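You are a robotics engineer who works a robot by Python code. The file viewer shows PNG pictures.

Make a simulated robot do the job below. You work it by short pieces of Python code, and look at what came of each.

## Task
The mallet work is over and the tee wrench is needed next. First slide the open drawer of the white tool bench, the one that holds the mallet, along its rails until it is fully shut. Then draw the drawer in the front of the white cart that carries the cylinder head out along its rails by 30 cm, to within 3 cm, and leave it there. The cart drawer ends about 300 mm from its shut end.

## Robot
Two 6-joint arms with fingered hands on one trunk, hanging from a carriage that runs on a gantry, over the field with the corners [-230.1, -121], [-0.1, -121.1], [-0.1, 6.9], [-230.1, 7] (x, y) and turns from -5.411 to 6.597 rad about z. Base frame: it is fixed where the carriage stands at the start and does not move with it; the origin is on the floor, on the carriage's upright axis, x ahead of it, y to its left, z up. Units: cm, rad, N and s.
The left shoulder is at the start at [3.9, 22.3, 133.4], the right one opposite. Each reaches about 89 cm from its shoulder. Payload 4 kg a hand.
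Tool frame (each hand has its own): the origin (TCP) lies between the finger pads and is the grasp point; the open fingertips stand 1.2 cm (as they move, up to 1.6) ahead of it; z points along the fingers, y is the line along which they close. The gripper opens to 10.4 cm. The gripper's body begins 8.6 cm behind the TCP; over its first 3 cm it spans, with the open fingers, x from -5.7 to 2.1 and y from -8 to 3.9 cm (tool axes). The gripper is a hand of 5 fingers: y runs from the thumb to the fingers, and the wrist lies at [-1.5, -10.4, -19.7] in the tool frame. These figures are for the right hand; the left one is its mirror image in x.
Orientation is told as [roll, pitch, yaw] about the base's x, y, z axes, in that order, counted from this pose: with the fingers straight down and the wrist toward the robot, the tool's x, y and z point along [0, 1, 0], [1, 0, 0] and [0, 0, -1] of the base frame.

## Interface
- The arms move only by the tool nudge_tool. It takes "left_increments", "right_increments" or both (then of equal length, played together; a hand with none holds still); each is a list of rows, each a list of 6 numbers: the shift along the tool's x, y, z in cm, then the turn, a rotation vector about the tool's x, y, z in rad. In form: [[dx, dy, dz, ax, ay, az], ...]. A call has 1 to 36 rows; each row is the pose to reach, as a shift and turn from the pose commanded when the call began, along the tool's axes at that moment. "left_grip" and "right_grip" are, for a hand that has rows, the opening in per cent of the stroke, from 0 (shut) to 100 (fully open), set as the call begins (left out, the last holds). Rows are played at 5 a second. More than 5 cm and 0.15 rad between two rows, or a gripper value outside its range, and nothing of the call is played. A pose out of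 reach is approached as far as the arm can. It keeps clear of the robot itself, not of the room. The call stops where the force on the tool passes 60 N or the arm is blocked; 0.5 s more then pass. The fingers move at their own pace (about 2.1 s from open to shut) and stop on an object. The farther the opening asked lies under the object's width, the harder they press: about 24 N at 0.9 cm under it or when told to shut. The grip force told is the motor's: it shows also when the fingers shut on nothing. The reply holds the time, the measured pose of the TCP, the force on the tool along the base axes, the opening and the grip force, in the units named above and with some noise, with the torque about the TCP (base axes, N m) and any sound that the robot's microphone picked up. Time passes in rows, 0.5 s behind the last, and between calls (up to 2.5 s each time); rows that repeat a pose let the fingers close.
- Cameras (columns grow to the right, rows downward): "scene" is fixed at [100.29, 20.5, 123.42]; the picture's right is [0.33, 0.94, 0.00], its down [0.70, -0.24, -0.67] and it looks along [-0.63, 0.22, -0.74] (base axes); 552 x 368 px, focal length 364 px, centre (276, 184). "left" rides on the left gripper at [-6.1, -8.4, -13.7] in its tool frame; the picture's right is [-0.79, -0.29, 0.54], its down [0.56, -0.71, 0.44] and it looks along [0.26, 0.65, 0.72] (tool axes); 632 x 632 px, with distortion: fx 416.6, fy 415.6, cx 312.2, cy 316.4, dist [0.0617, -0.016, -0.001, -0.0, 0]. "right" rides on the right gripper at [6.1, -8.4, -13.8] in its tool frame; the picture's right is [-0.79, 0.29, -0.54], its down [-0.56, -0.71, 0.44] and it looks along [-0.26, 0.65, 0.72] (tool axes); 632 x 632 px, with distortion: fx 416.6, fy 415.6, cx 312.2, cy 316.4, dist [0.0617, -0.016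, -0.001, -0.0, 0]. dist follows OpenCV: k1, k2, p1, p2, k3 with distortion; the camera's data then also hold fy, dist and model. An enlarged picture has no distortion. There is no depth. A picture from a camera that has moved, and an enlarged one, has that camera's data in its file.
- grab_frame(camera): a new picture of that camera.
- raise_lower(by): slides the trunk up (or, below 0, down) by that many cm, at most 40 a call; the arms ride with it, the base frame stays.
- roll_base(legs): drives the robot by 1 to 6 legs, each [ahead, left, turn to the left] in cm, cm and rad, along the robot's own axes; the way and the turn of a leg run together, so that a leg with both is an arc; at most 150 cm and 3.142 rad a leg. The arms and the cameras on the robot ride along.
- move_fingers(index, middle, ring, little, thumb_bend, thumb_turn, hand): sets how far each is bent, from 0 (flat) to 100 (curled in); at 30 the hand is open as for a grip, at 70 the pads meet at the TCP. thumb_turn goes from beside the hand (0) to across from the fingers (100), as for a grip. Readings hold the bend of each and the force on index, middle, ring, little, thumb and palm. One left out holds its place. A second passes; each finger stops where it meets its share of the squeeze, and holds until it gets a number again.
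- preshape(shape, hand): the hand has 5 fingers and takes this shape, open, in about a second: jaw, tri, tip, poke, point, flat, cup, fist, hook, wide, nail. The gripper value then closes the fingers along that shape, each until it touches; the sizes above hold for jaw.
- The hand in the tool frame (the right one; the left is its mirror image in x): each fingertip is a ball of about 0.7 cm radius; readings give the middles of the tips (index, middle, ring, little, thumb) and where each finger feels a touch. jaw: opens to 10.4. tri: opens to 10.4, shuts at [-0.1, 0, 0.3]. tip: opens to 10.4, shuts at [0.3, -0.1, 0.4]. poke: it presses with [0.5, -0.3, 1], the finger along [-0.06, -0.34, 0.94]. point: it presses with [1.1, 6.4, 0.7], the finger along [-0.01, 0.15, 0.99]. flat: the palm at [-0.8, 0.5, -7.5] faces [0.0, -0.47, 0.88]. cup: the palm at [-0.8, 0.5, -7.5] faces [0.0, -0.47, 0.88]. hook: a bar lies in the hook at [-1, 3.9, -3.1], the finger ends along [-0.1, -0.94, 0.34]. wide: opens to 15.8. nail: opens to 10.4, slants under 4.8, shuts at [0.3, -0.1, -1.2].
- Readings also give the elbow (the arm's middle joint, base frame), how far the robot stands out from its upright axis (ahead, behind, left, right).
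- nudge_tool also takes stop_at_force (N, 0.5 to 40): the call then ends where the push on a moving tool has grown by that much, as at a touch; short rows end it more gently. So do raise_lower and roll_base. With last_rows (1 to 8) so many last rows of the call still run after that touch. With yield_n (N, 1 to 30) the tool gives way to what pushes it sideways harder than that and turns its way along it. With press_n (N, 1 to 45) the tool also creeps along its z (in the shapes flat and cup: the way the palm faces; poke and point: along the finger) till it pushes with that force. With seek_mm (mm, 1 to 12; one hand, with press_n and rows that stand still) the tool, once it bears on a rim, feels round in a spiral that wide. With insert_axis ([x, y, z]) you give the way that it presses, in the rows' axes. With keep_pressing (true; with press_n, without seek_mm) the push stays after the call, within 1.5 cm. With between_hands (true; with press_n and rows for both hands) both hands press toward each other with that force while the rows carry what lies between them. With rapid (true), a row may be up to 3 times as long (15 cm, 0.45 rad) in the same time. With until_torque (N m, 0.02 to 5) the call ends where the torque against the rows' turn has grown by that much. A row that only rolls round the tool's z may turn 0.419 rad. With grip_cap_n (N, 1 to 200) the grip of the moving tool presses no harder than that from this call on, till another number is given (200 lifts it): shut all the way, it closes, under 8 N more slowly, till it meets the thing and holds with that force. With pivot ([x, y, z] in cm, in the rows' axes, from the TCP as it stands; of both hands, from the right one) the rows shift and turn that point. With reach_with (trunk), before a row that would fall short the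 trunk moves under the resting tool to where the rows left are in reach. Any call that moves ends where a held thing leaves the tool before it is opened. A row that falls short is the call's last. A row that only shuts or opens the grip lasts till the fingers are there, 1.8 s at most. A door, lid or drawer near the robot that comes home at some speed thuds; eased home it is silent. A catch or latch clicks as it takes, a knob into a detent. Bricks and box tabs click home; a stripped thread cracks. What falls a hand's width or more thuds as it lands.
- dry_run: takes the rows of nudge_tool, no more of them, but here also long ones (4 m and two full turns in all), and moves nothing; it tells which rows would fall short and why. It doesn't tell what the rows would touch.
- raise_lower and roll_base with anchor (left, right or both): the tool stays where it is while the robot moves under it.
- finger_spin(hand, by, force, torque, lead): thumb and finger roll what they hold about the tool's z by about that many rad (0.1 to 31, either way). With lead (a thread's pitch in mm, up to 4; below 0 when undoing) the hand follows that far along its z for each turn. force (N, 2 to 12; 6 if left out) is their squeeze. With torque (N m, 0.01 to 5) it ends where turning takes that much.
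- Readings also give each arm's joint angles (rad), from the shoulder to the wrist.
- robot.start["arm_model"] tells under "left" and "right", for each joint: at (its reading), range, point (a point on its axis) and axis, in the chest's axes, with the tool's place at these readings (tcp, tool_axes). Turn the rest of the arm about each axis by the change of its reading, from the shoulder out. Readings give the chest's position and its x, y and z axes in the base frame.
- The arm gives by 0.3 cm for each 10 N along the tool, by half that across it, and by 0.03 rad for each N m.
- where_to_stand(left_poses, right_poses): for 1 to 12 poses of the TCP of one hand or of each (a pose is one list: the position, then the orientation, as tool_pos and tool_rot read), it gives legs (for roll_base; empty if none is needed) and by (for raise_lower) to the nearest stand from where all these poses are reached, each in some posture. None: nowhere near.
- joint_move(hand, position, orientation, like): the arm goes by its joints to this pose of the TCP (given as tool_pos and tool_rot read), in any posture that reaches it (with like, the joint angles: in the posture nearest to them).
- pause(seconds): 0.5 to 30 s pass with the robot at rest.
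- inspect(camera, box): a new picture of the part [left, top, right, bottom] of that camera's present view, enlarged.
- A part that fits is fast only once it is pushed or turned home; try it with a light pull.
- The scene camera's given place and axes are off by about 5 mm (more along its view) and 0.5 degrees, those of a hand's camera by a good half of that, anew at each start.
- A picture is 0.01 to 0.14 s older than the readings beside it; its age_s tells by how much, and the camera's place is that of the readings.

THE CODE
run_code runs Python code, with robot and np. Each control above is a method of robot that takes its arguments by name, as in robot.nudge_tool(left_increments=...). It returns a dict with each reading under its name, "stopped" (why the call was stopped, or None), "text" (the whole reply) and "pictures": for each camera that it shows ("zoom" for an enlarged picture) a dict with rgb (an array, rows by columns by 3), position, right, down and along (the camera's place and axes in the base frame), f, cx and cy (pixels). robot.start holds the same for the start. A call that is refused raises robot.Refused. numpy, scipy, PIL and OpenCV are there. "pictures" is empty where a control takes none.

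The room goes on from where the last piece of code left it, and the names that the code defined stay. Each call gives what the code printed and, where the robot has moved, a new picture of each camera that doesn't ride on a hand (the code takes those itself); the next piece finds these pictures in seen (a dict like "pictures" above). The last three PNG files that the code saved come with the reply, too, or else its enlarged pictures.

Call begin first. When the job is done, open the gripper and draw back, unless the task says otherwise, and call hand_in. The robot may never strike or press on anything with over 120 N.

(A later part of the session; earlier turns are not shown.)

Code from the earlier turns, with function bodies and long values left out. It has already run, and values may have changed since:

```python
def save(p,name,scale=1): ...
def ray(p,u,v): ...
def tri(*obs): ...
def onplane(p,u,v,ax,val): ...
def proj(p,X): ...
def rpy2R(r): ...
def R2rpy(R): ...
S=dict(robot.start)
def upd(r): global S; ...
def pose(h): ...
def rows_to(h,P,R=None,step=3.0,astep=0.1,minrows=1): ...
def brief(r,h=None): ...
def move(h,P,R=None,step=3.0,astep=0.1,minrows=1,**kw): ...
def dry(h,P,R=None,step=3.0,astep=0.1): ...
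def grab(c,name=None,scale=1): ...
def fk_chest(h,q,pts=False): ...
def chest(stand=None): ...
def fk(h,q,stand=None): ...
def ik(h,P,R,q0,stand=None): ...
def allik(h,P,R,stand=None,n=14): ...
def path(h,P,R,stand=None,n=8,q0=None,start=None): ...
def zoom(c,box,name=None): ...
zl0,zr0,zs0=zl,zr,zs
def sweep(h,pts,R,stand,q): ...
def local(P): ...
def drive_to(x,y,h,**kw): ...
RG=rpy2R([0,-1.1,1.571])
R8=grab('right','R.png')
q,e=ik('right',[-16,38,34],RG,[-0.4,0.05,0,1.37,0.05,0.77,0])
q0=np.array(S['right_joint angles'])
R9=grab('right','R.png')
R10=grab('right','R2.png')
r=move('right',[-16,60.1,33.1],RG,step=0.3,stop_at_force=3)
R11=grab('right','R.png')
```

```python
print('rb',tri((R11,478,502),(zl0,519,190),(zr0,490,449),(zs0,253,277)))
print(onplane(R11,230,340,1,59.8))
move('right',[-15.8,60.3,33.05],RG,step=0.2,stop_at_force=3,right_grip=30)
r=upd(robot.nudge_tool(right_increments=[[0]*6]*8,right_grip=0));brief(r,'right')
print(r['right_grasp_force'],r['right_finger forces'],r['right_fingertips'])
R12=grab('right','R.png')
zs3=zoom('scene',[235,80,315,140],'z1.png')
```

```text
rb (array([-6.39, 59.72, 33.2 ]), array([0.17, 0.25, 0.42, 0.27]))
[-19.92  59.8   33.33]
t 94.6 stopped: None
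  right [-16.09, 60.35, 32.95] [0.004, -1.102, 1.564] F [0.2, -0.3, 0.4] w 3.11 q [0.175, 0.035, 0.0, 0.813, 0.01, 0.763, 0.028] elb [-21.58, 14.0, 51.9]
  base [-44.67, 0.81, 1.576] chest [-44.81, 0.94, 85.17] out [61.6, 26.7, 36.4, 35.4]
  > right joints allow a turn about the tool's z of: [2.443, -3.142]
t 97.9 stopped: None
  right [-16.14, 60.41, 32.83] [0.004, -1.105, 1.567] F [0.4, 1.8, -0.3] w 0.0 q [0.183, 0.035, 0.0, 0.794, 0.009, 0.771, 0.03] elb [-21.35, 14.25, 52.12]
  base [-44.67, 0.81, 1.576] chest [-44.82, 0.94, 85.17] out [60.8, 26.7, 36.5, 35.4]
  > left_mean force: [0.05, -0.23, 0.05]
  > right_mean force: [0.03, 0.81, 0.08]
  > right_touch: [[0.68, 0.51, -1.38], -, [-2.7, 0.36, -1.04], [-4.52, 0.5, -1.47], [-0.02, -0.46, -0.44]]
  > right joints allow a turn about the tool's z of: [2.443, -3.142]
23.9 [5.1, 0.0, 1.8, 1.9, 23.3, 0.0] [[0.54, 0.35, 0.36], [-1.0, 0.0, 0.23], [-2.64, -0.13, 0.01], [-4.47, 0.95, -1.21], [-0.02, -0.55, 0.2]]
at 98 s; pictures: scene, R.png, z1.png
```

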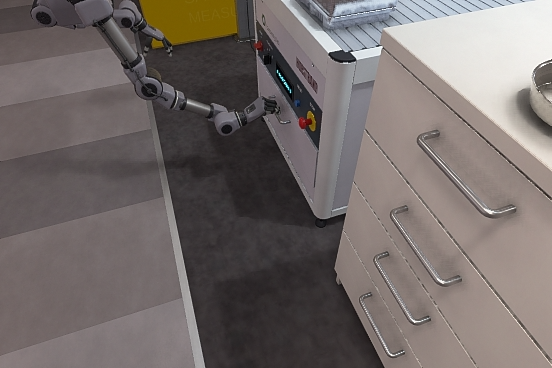

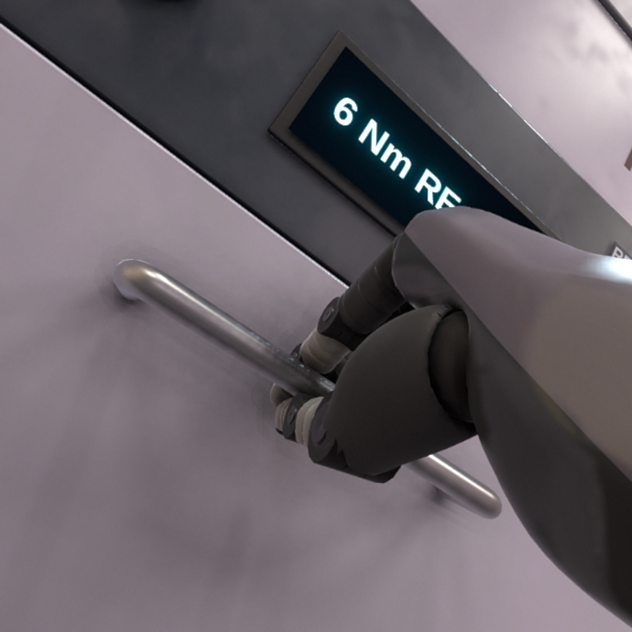

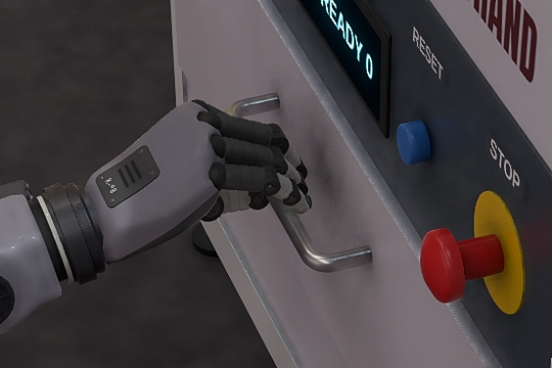

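```python
P0,RG0=pose('right');print(P0)
r=move('right',P0+[0,-4,0],RG0,step=0.25,stop_at_force=25)
print(r['right_grasp_force'],r['right_finger forces'],r['right_fingertips'])
R13=grab('right','R.png')
zs4=zoom('scene',[215,70,335,210],'z1.png')
```

```text
[-16.14  60.41  32.83]
t 101.6 stopped: None
  right [-16.09, 56.28, 32.84] [0.006, -1.105, 1.565] F [1.1, 1.7, -0.2] w 0.0 q [0.038, 0.038, 0.0, 0.981, 0.017, 0.731, 0.026] elb [-21.61, 9.29, 51.18]
  base [-44.67, 0.81, 1.576] chest [-44.82, 0.95, 85.17] out [56.8, 26.7, 36.5, 35.4]
  > right_touch: [[0.68, 0.5, -1.3], -, [-2.67, 0.32, -1.14], [-4.49, 0.51, -1.4], [-0.05, -0.34, -0.45]]
  > right joints allow a turn about the tool's z of: [2.443, -3.142]
23.8 [5.1, 0.0, 1.7, 0.5, 23.8, 0.0] [[0.54, 0.35, 0.36], [-1.0, 0.0, 0.23], [-2.64, -0.13, 0.01], [-4.54, 1.18, -1.31], [-0.02, -0.55, 0.2]]
at 102 s; pictures: scene, R.png, z1.png
```

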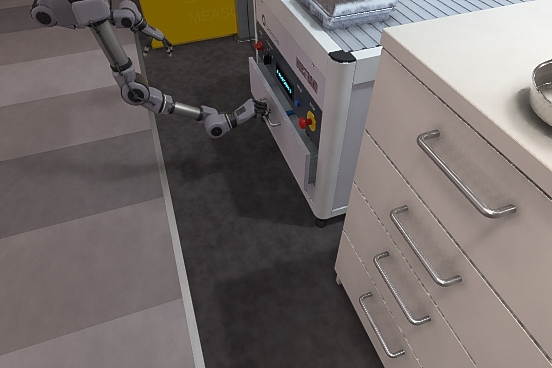

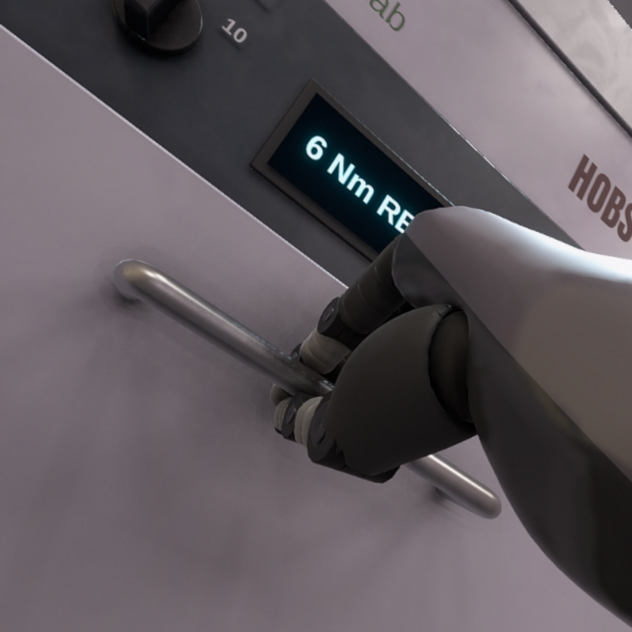

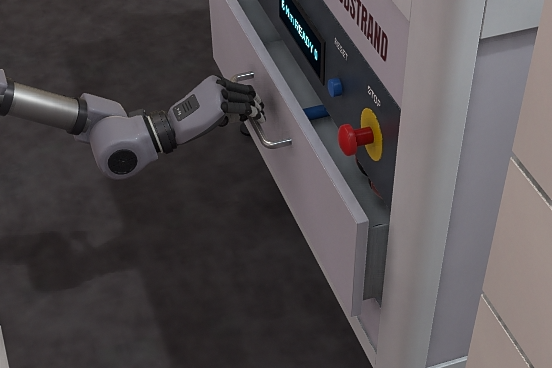

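```python
dry('right',P0+[0,-30,0],RG0)
r=move('right',P0+[0,-18,0],RG0,step=0.5,stop_at_force=18)
if r['stopped'] is None:
    r=move('right',P0+[0,-30,0],RG0,step=0.4,stop_at_force=18)
r=upd(robot.pause(seconds=0.6));brief(r,'right')
print('pulled',P0-pose('right')[0])
R14=grab('right','R.png')
zs5=zoom('scene',[170,40,370,230],'z1.png')
```

```text
every row is in reach
right fingertips at the last pose, as now bent (base frame): [[-16.6, 30.9, 33.2], [-15.0, 30.6, 33.0], [-13.4, 30.3, 33.0], [-11.5, 29.7, 34.7], [-16.0, 30.3, 32.6]]
t 107.6 stopped: None
  right [-16.08, 42.7, 32.92] [0.004, -1.103, 1.567] F [1.1, 2.7, -1.4] w 0.0 q [-0.346, 0.044, 0.0, 1.335, 0.038, 0.759, 0.01] elb [-21.16, -3.86, 51.77]
  base [-44.66, 0.81, 1.576] chest [-44.79, 0.93, 85.17] out [43.1, 26.7, 36.4, 35.3]
  > right_touch: [[0.7, 0.38, -1.17], -, [-2.57, 0.29, -1.03], -, [0.1, -0.47, -0.6]]
  > right joints allow a turn about the tool's z of: [2.443, -3.142]
t 114.3 stopped: None
  right [-15.96, 30.34, 33.02] [0.003, -1.104, 1.571] F [1.3, 2.9, 0.1] w 0.0 q [-0.625, 0.045, 0.0, 1.45, 0.047, 0.925, 0.003] elb [-20.6, -12.65, 55.58]
  base [-44.67, 0.81, 1.576] chest [-45.05, 0.94, 85.24] out [30.8, 26.6, 36.4, 35.2]
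  > right_touch: [[0.67, 0.39, -1.27], -, [-2.71, 0.39, -1.15], [-4.47, 0.45, -1.35], [0.07, -0.47, -0.59]]
  > right joints allow a turn about the tool's z of: [2.443, -3.142]
t 114.9 stopped: None
  right [-15.96, 30.35, 33.02] [0.003, -1.104, 1.571] F [1.8, 2.9, -0.8] w 0.0 q [-0.625, 0.045, 0.0, 1.45, 0.047, 0.927, 0.003] elb [-20.6, -12.65, 55.58]
  base [-44.67, 0.81, 1.576] chest [-45.05, 0.96, 85.25] out [30.8, 26.6, 36.4, 35.2]
  > left_mean force: [0.31, -0.16, -0.09]
  > right_mean force: [1.67, 3.07, 0.09]
  > right_touch: [[0.73, 0.47, -1.28], -, [-2.66, 0.24, -1.12], [-4.54, 0.5, -1.45], [0.03, -0.43, -0.56]]
pulled [-0.18 30.06 -0.19]
at 115 s; pictures: scene, R.png, z1.png
```

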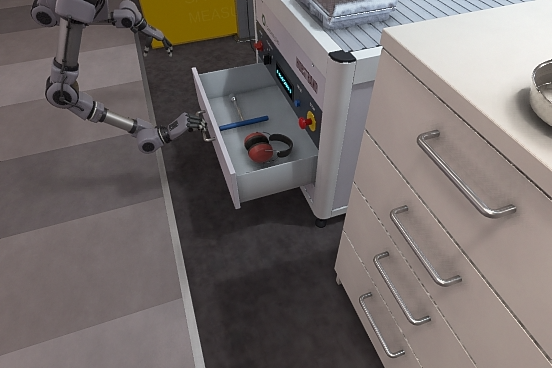

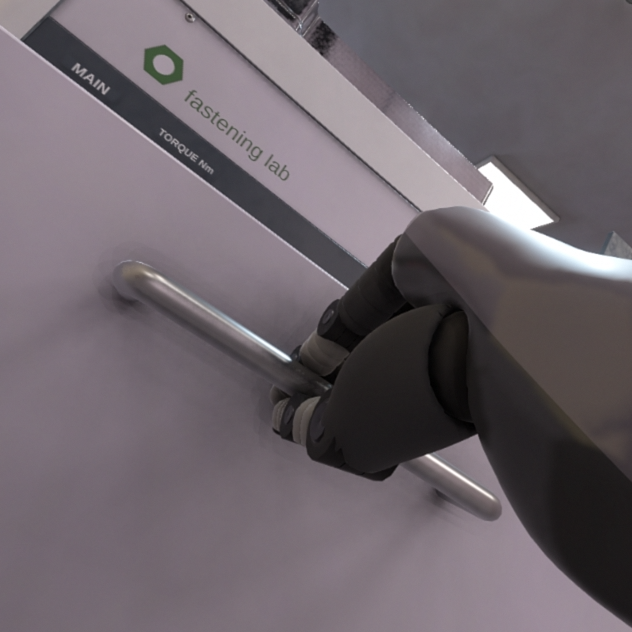

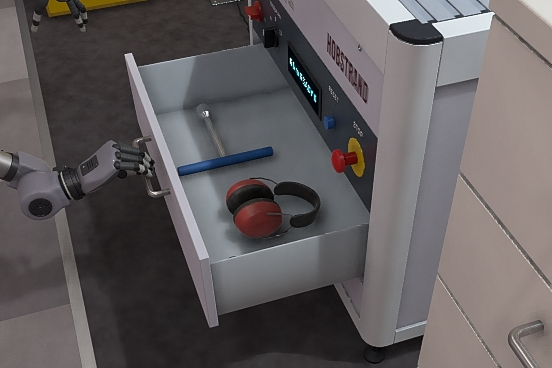

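```python
r=upd(robot.nudge_tool(right_increments=[[0]*6]*6,right_grip=35));brief(r,'right')
print(r['right_finger forces'],r['right_fingertips'])
R15=grab('right','R.png')
P1,_=pose('right')
r=move('right',P1+[0,-4.5,0.6],RG0,step=0.4,stop_at_force=3)
R16=grab('right','R2.png')
```

```text
t 117.5 stopped: None
  right [-16.02, 29.87, 32.95] [0.003, -1.103, 1.569] F [0.0, 0.2, -1.1] w 3.81 q [-0.634, 0.045, 0.0, 1.459, 0.049, 0.923, 0.002] elb [-21.17, -12.83, 55.77]
  base [-44.67, 0.81, 1.576] chest [-45.06, 0.89, 85.25] out [31.5, 26.7, 36.5, 35.2]
  > left_mean force: [0.0, -0.04, -0.25]
  > right_mean force: [0.31, 0.86, -0.91]
  > right joints allow a turn about the tool's z of: [2.443, -3.142]
[0.0, 0.0, 0.1, 0.1, 0.0, 0.0] [[0.81, 2.54, 0.45], [-0.97, 2.54, 0.45], [-2.84, 2.46, 0.06], [-4.95, 2.67, -1.23], [-0.01, -2.7, 0.31]]
t 120.4 stopped: None
  right [-16.05, 25.55, 33.52] [0.003, -1.102, 1.568] F [-0.6, 1.0, 0.2] w 3.81 q [-0.735, 0.044, 0.0, 1.491, 0.049, 0.991, 0.0] elb [-21.02, -15.72, 57.97]
  base [-44.67, 0.81, 1.576] chest [-44.95, 0.88, 85.3] out [27.2, 26.7, 36.5, 35.1]
  > right joints allow a turn about the tool's z of: [0.698, -2.967]
at 120 s; pictures: scene, R.png, R2.png
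```

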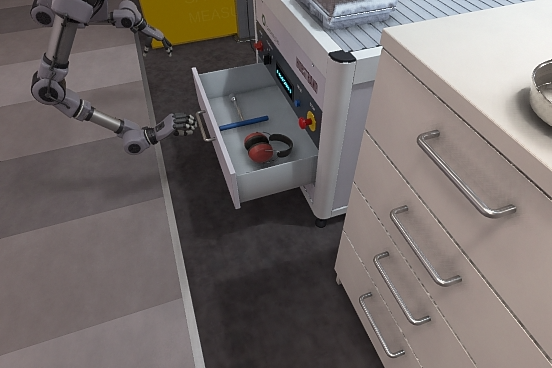

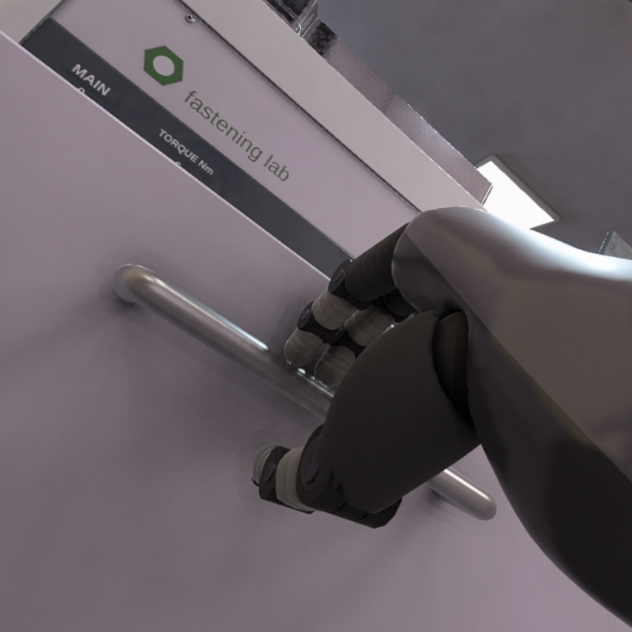

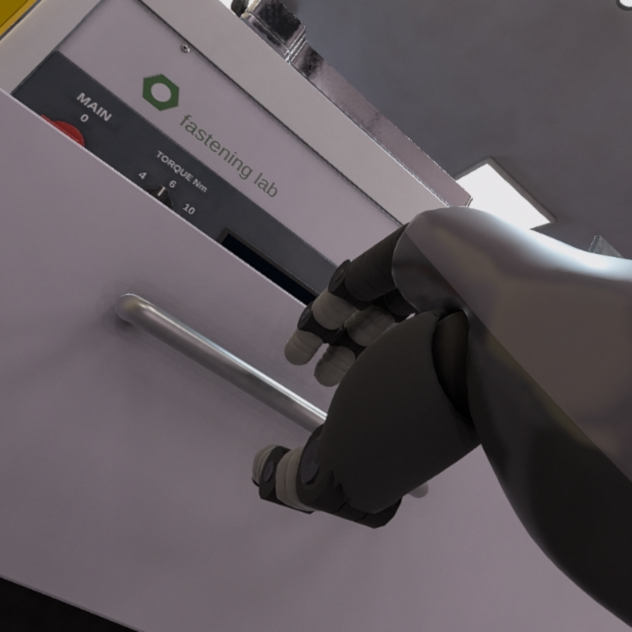

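```python
r=upd(robot.roll_base(legs=[[-22,0,0]]));brief(r,'right')
r=upd(robot.nudge_tool(right_increments=[[0]*6]*6,right_grip=100))
r=upd(robot.raise_lower(by=20))
r=upd(robot.pause(seconds=3));brief(r)
zs6=zoom('scene',[185,103,245,153],'z1.png')
zs7=zoom('scene',[320,190,480,368],'z2.png')
zs8=zoom('scene',[170,10,370,230],'z3.png')
print('predicted at 30 cm',[proj(zs6,np.array(X)-[0,30,0]) for X in ([-24.18,63.23,33.0],[-6.03,63.18,33.09])])
```

```text
t 122.8 stopped: None
  right [-15.97, 2.66, 33.63] [0.0, -1.102, 1.565] F [-0.9, -0.1, 0.7] w 3.81 q [-0.735, 0.045, 0.0, 1.491, 0.049, 0.991, 0.0] elb [-21.12, -38.79, 57.78]
  base [-44.78, -22.15, 1.571] chest [-44.79, -22.05, 85.27] out [27.3, 26.6, 36.5, 35.1]
t 134.9 stopped: None
  left [-75.02, -3.01, 54.99] [0.006, 0.143, 1.571] F [-0.4, -0.2, 0.1] w 10.37 q [-0.867, 0.218, 0.0, 2.358, 0.047, -0.984, 0.185] elb [-74.41, -41.77, 81.03]
  right [-15.93, 2.5, 53.66] [0.001, -1.104, 1.566] F [0.3, -0.5, -0.4] w 9.83 q [-0.738, 0.045, 0.0, 1.499, 0.051, 0.988, 0.0] elb [-21.05, -38.64, 77.87]
  base [-44.78, -22.16, 1.571] chest [-44.73, -22.02, 105.07] out [28.5, 26.7, 36.5, 35.2]
  > left_mean force: [0.08, 0.17, -0.09]
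  > right_mean force: [-0.09, -0.12, 0.09]
predicted at 30 cm [array([207.06,  58.77]), array([278.62, 261.31])]
at 135 s; pictures: scene, z1.png, z2.png, z3.png
```

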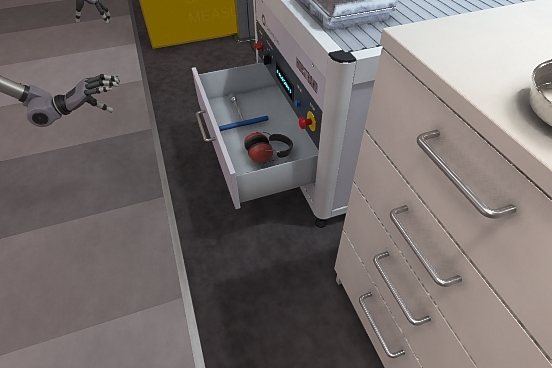

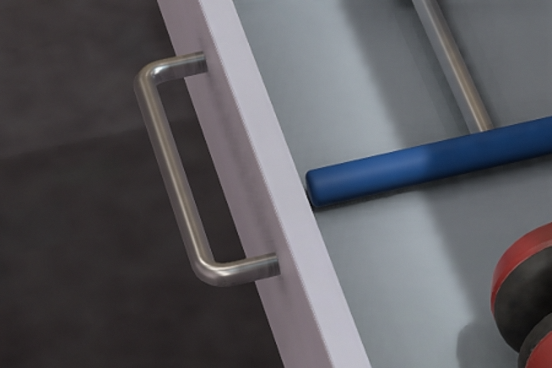

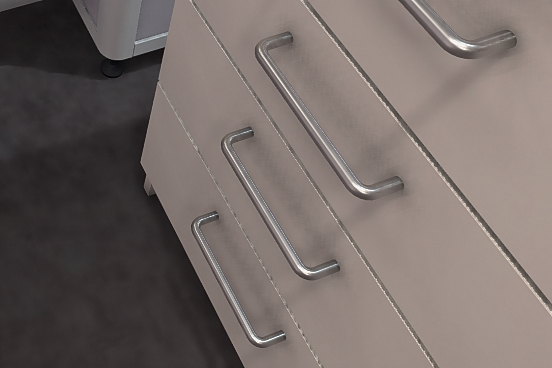

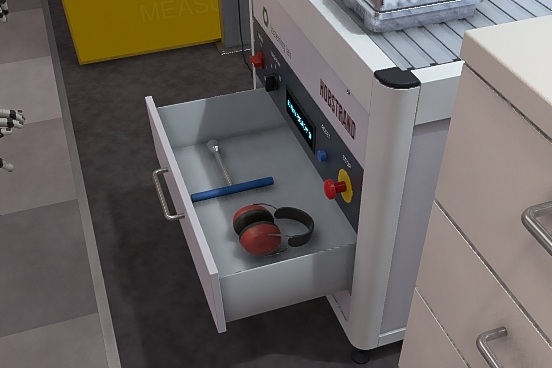

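```python
for a,b in (((205,86),(204,63)),((316,270),(277,265))):
    A=onplane(zs0,*a,2,33.1);B=onplane(zs6,*b,2,33.1);print(A,B,A-B)
```

```text
[-24.21  63.35  33.1 ] [-23.73  32.97  33.1 ] [-0.48 30.38  0.  ]
[-6.21 63.44 33.1 ] [-5.78 33.03 33.1 ] [-0.43 30.41  0.  ]
at 135 s; pictures: none, as the robot has not moved
```

Request:
hand_in()

```text
Handed in.
```

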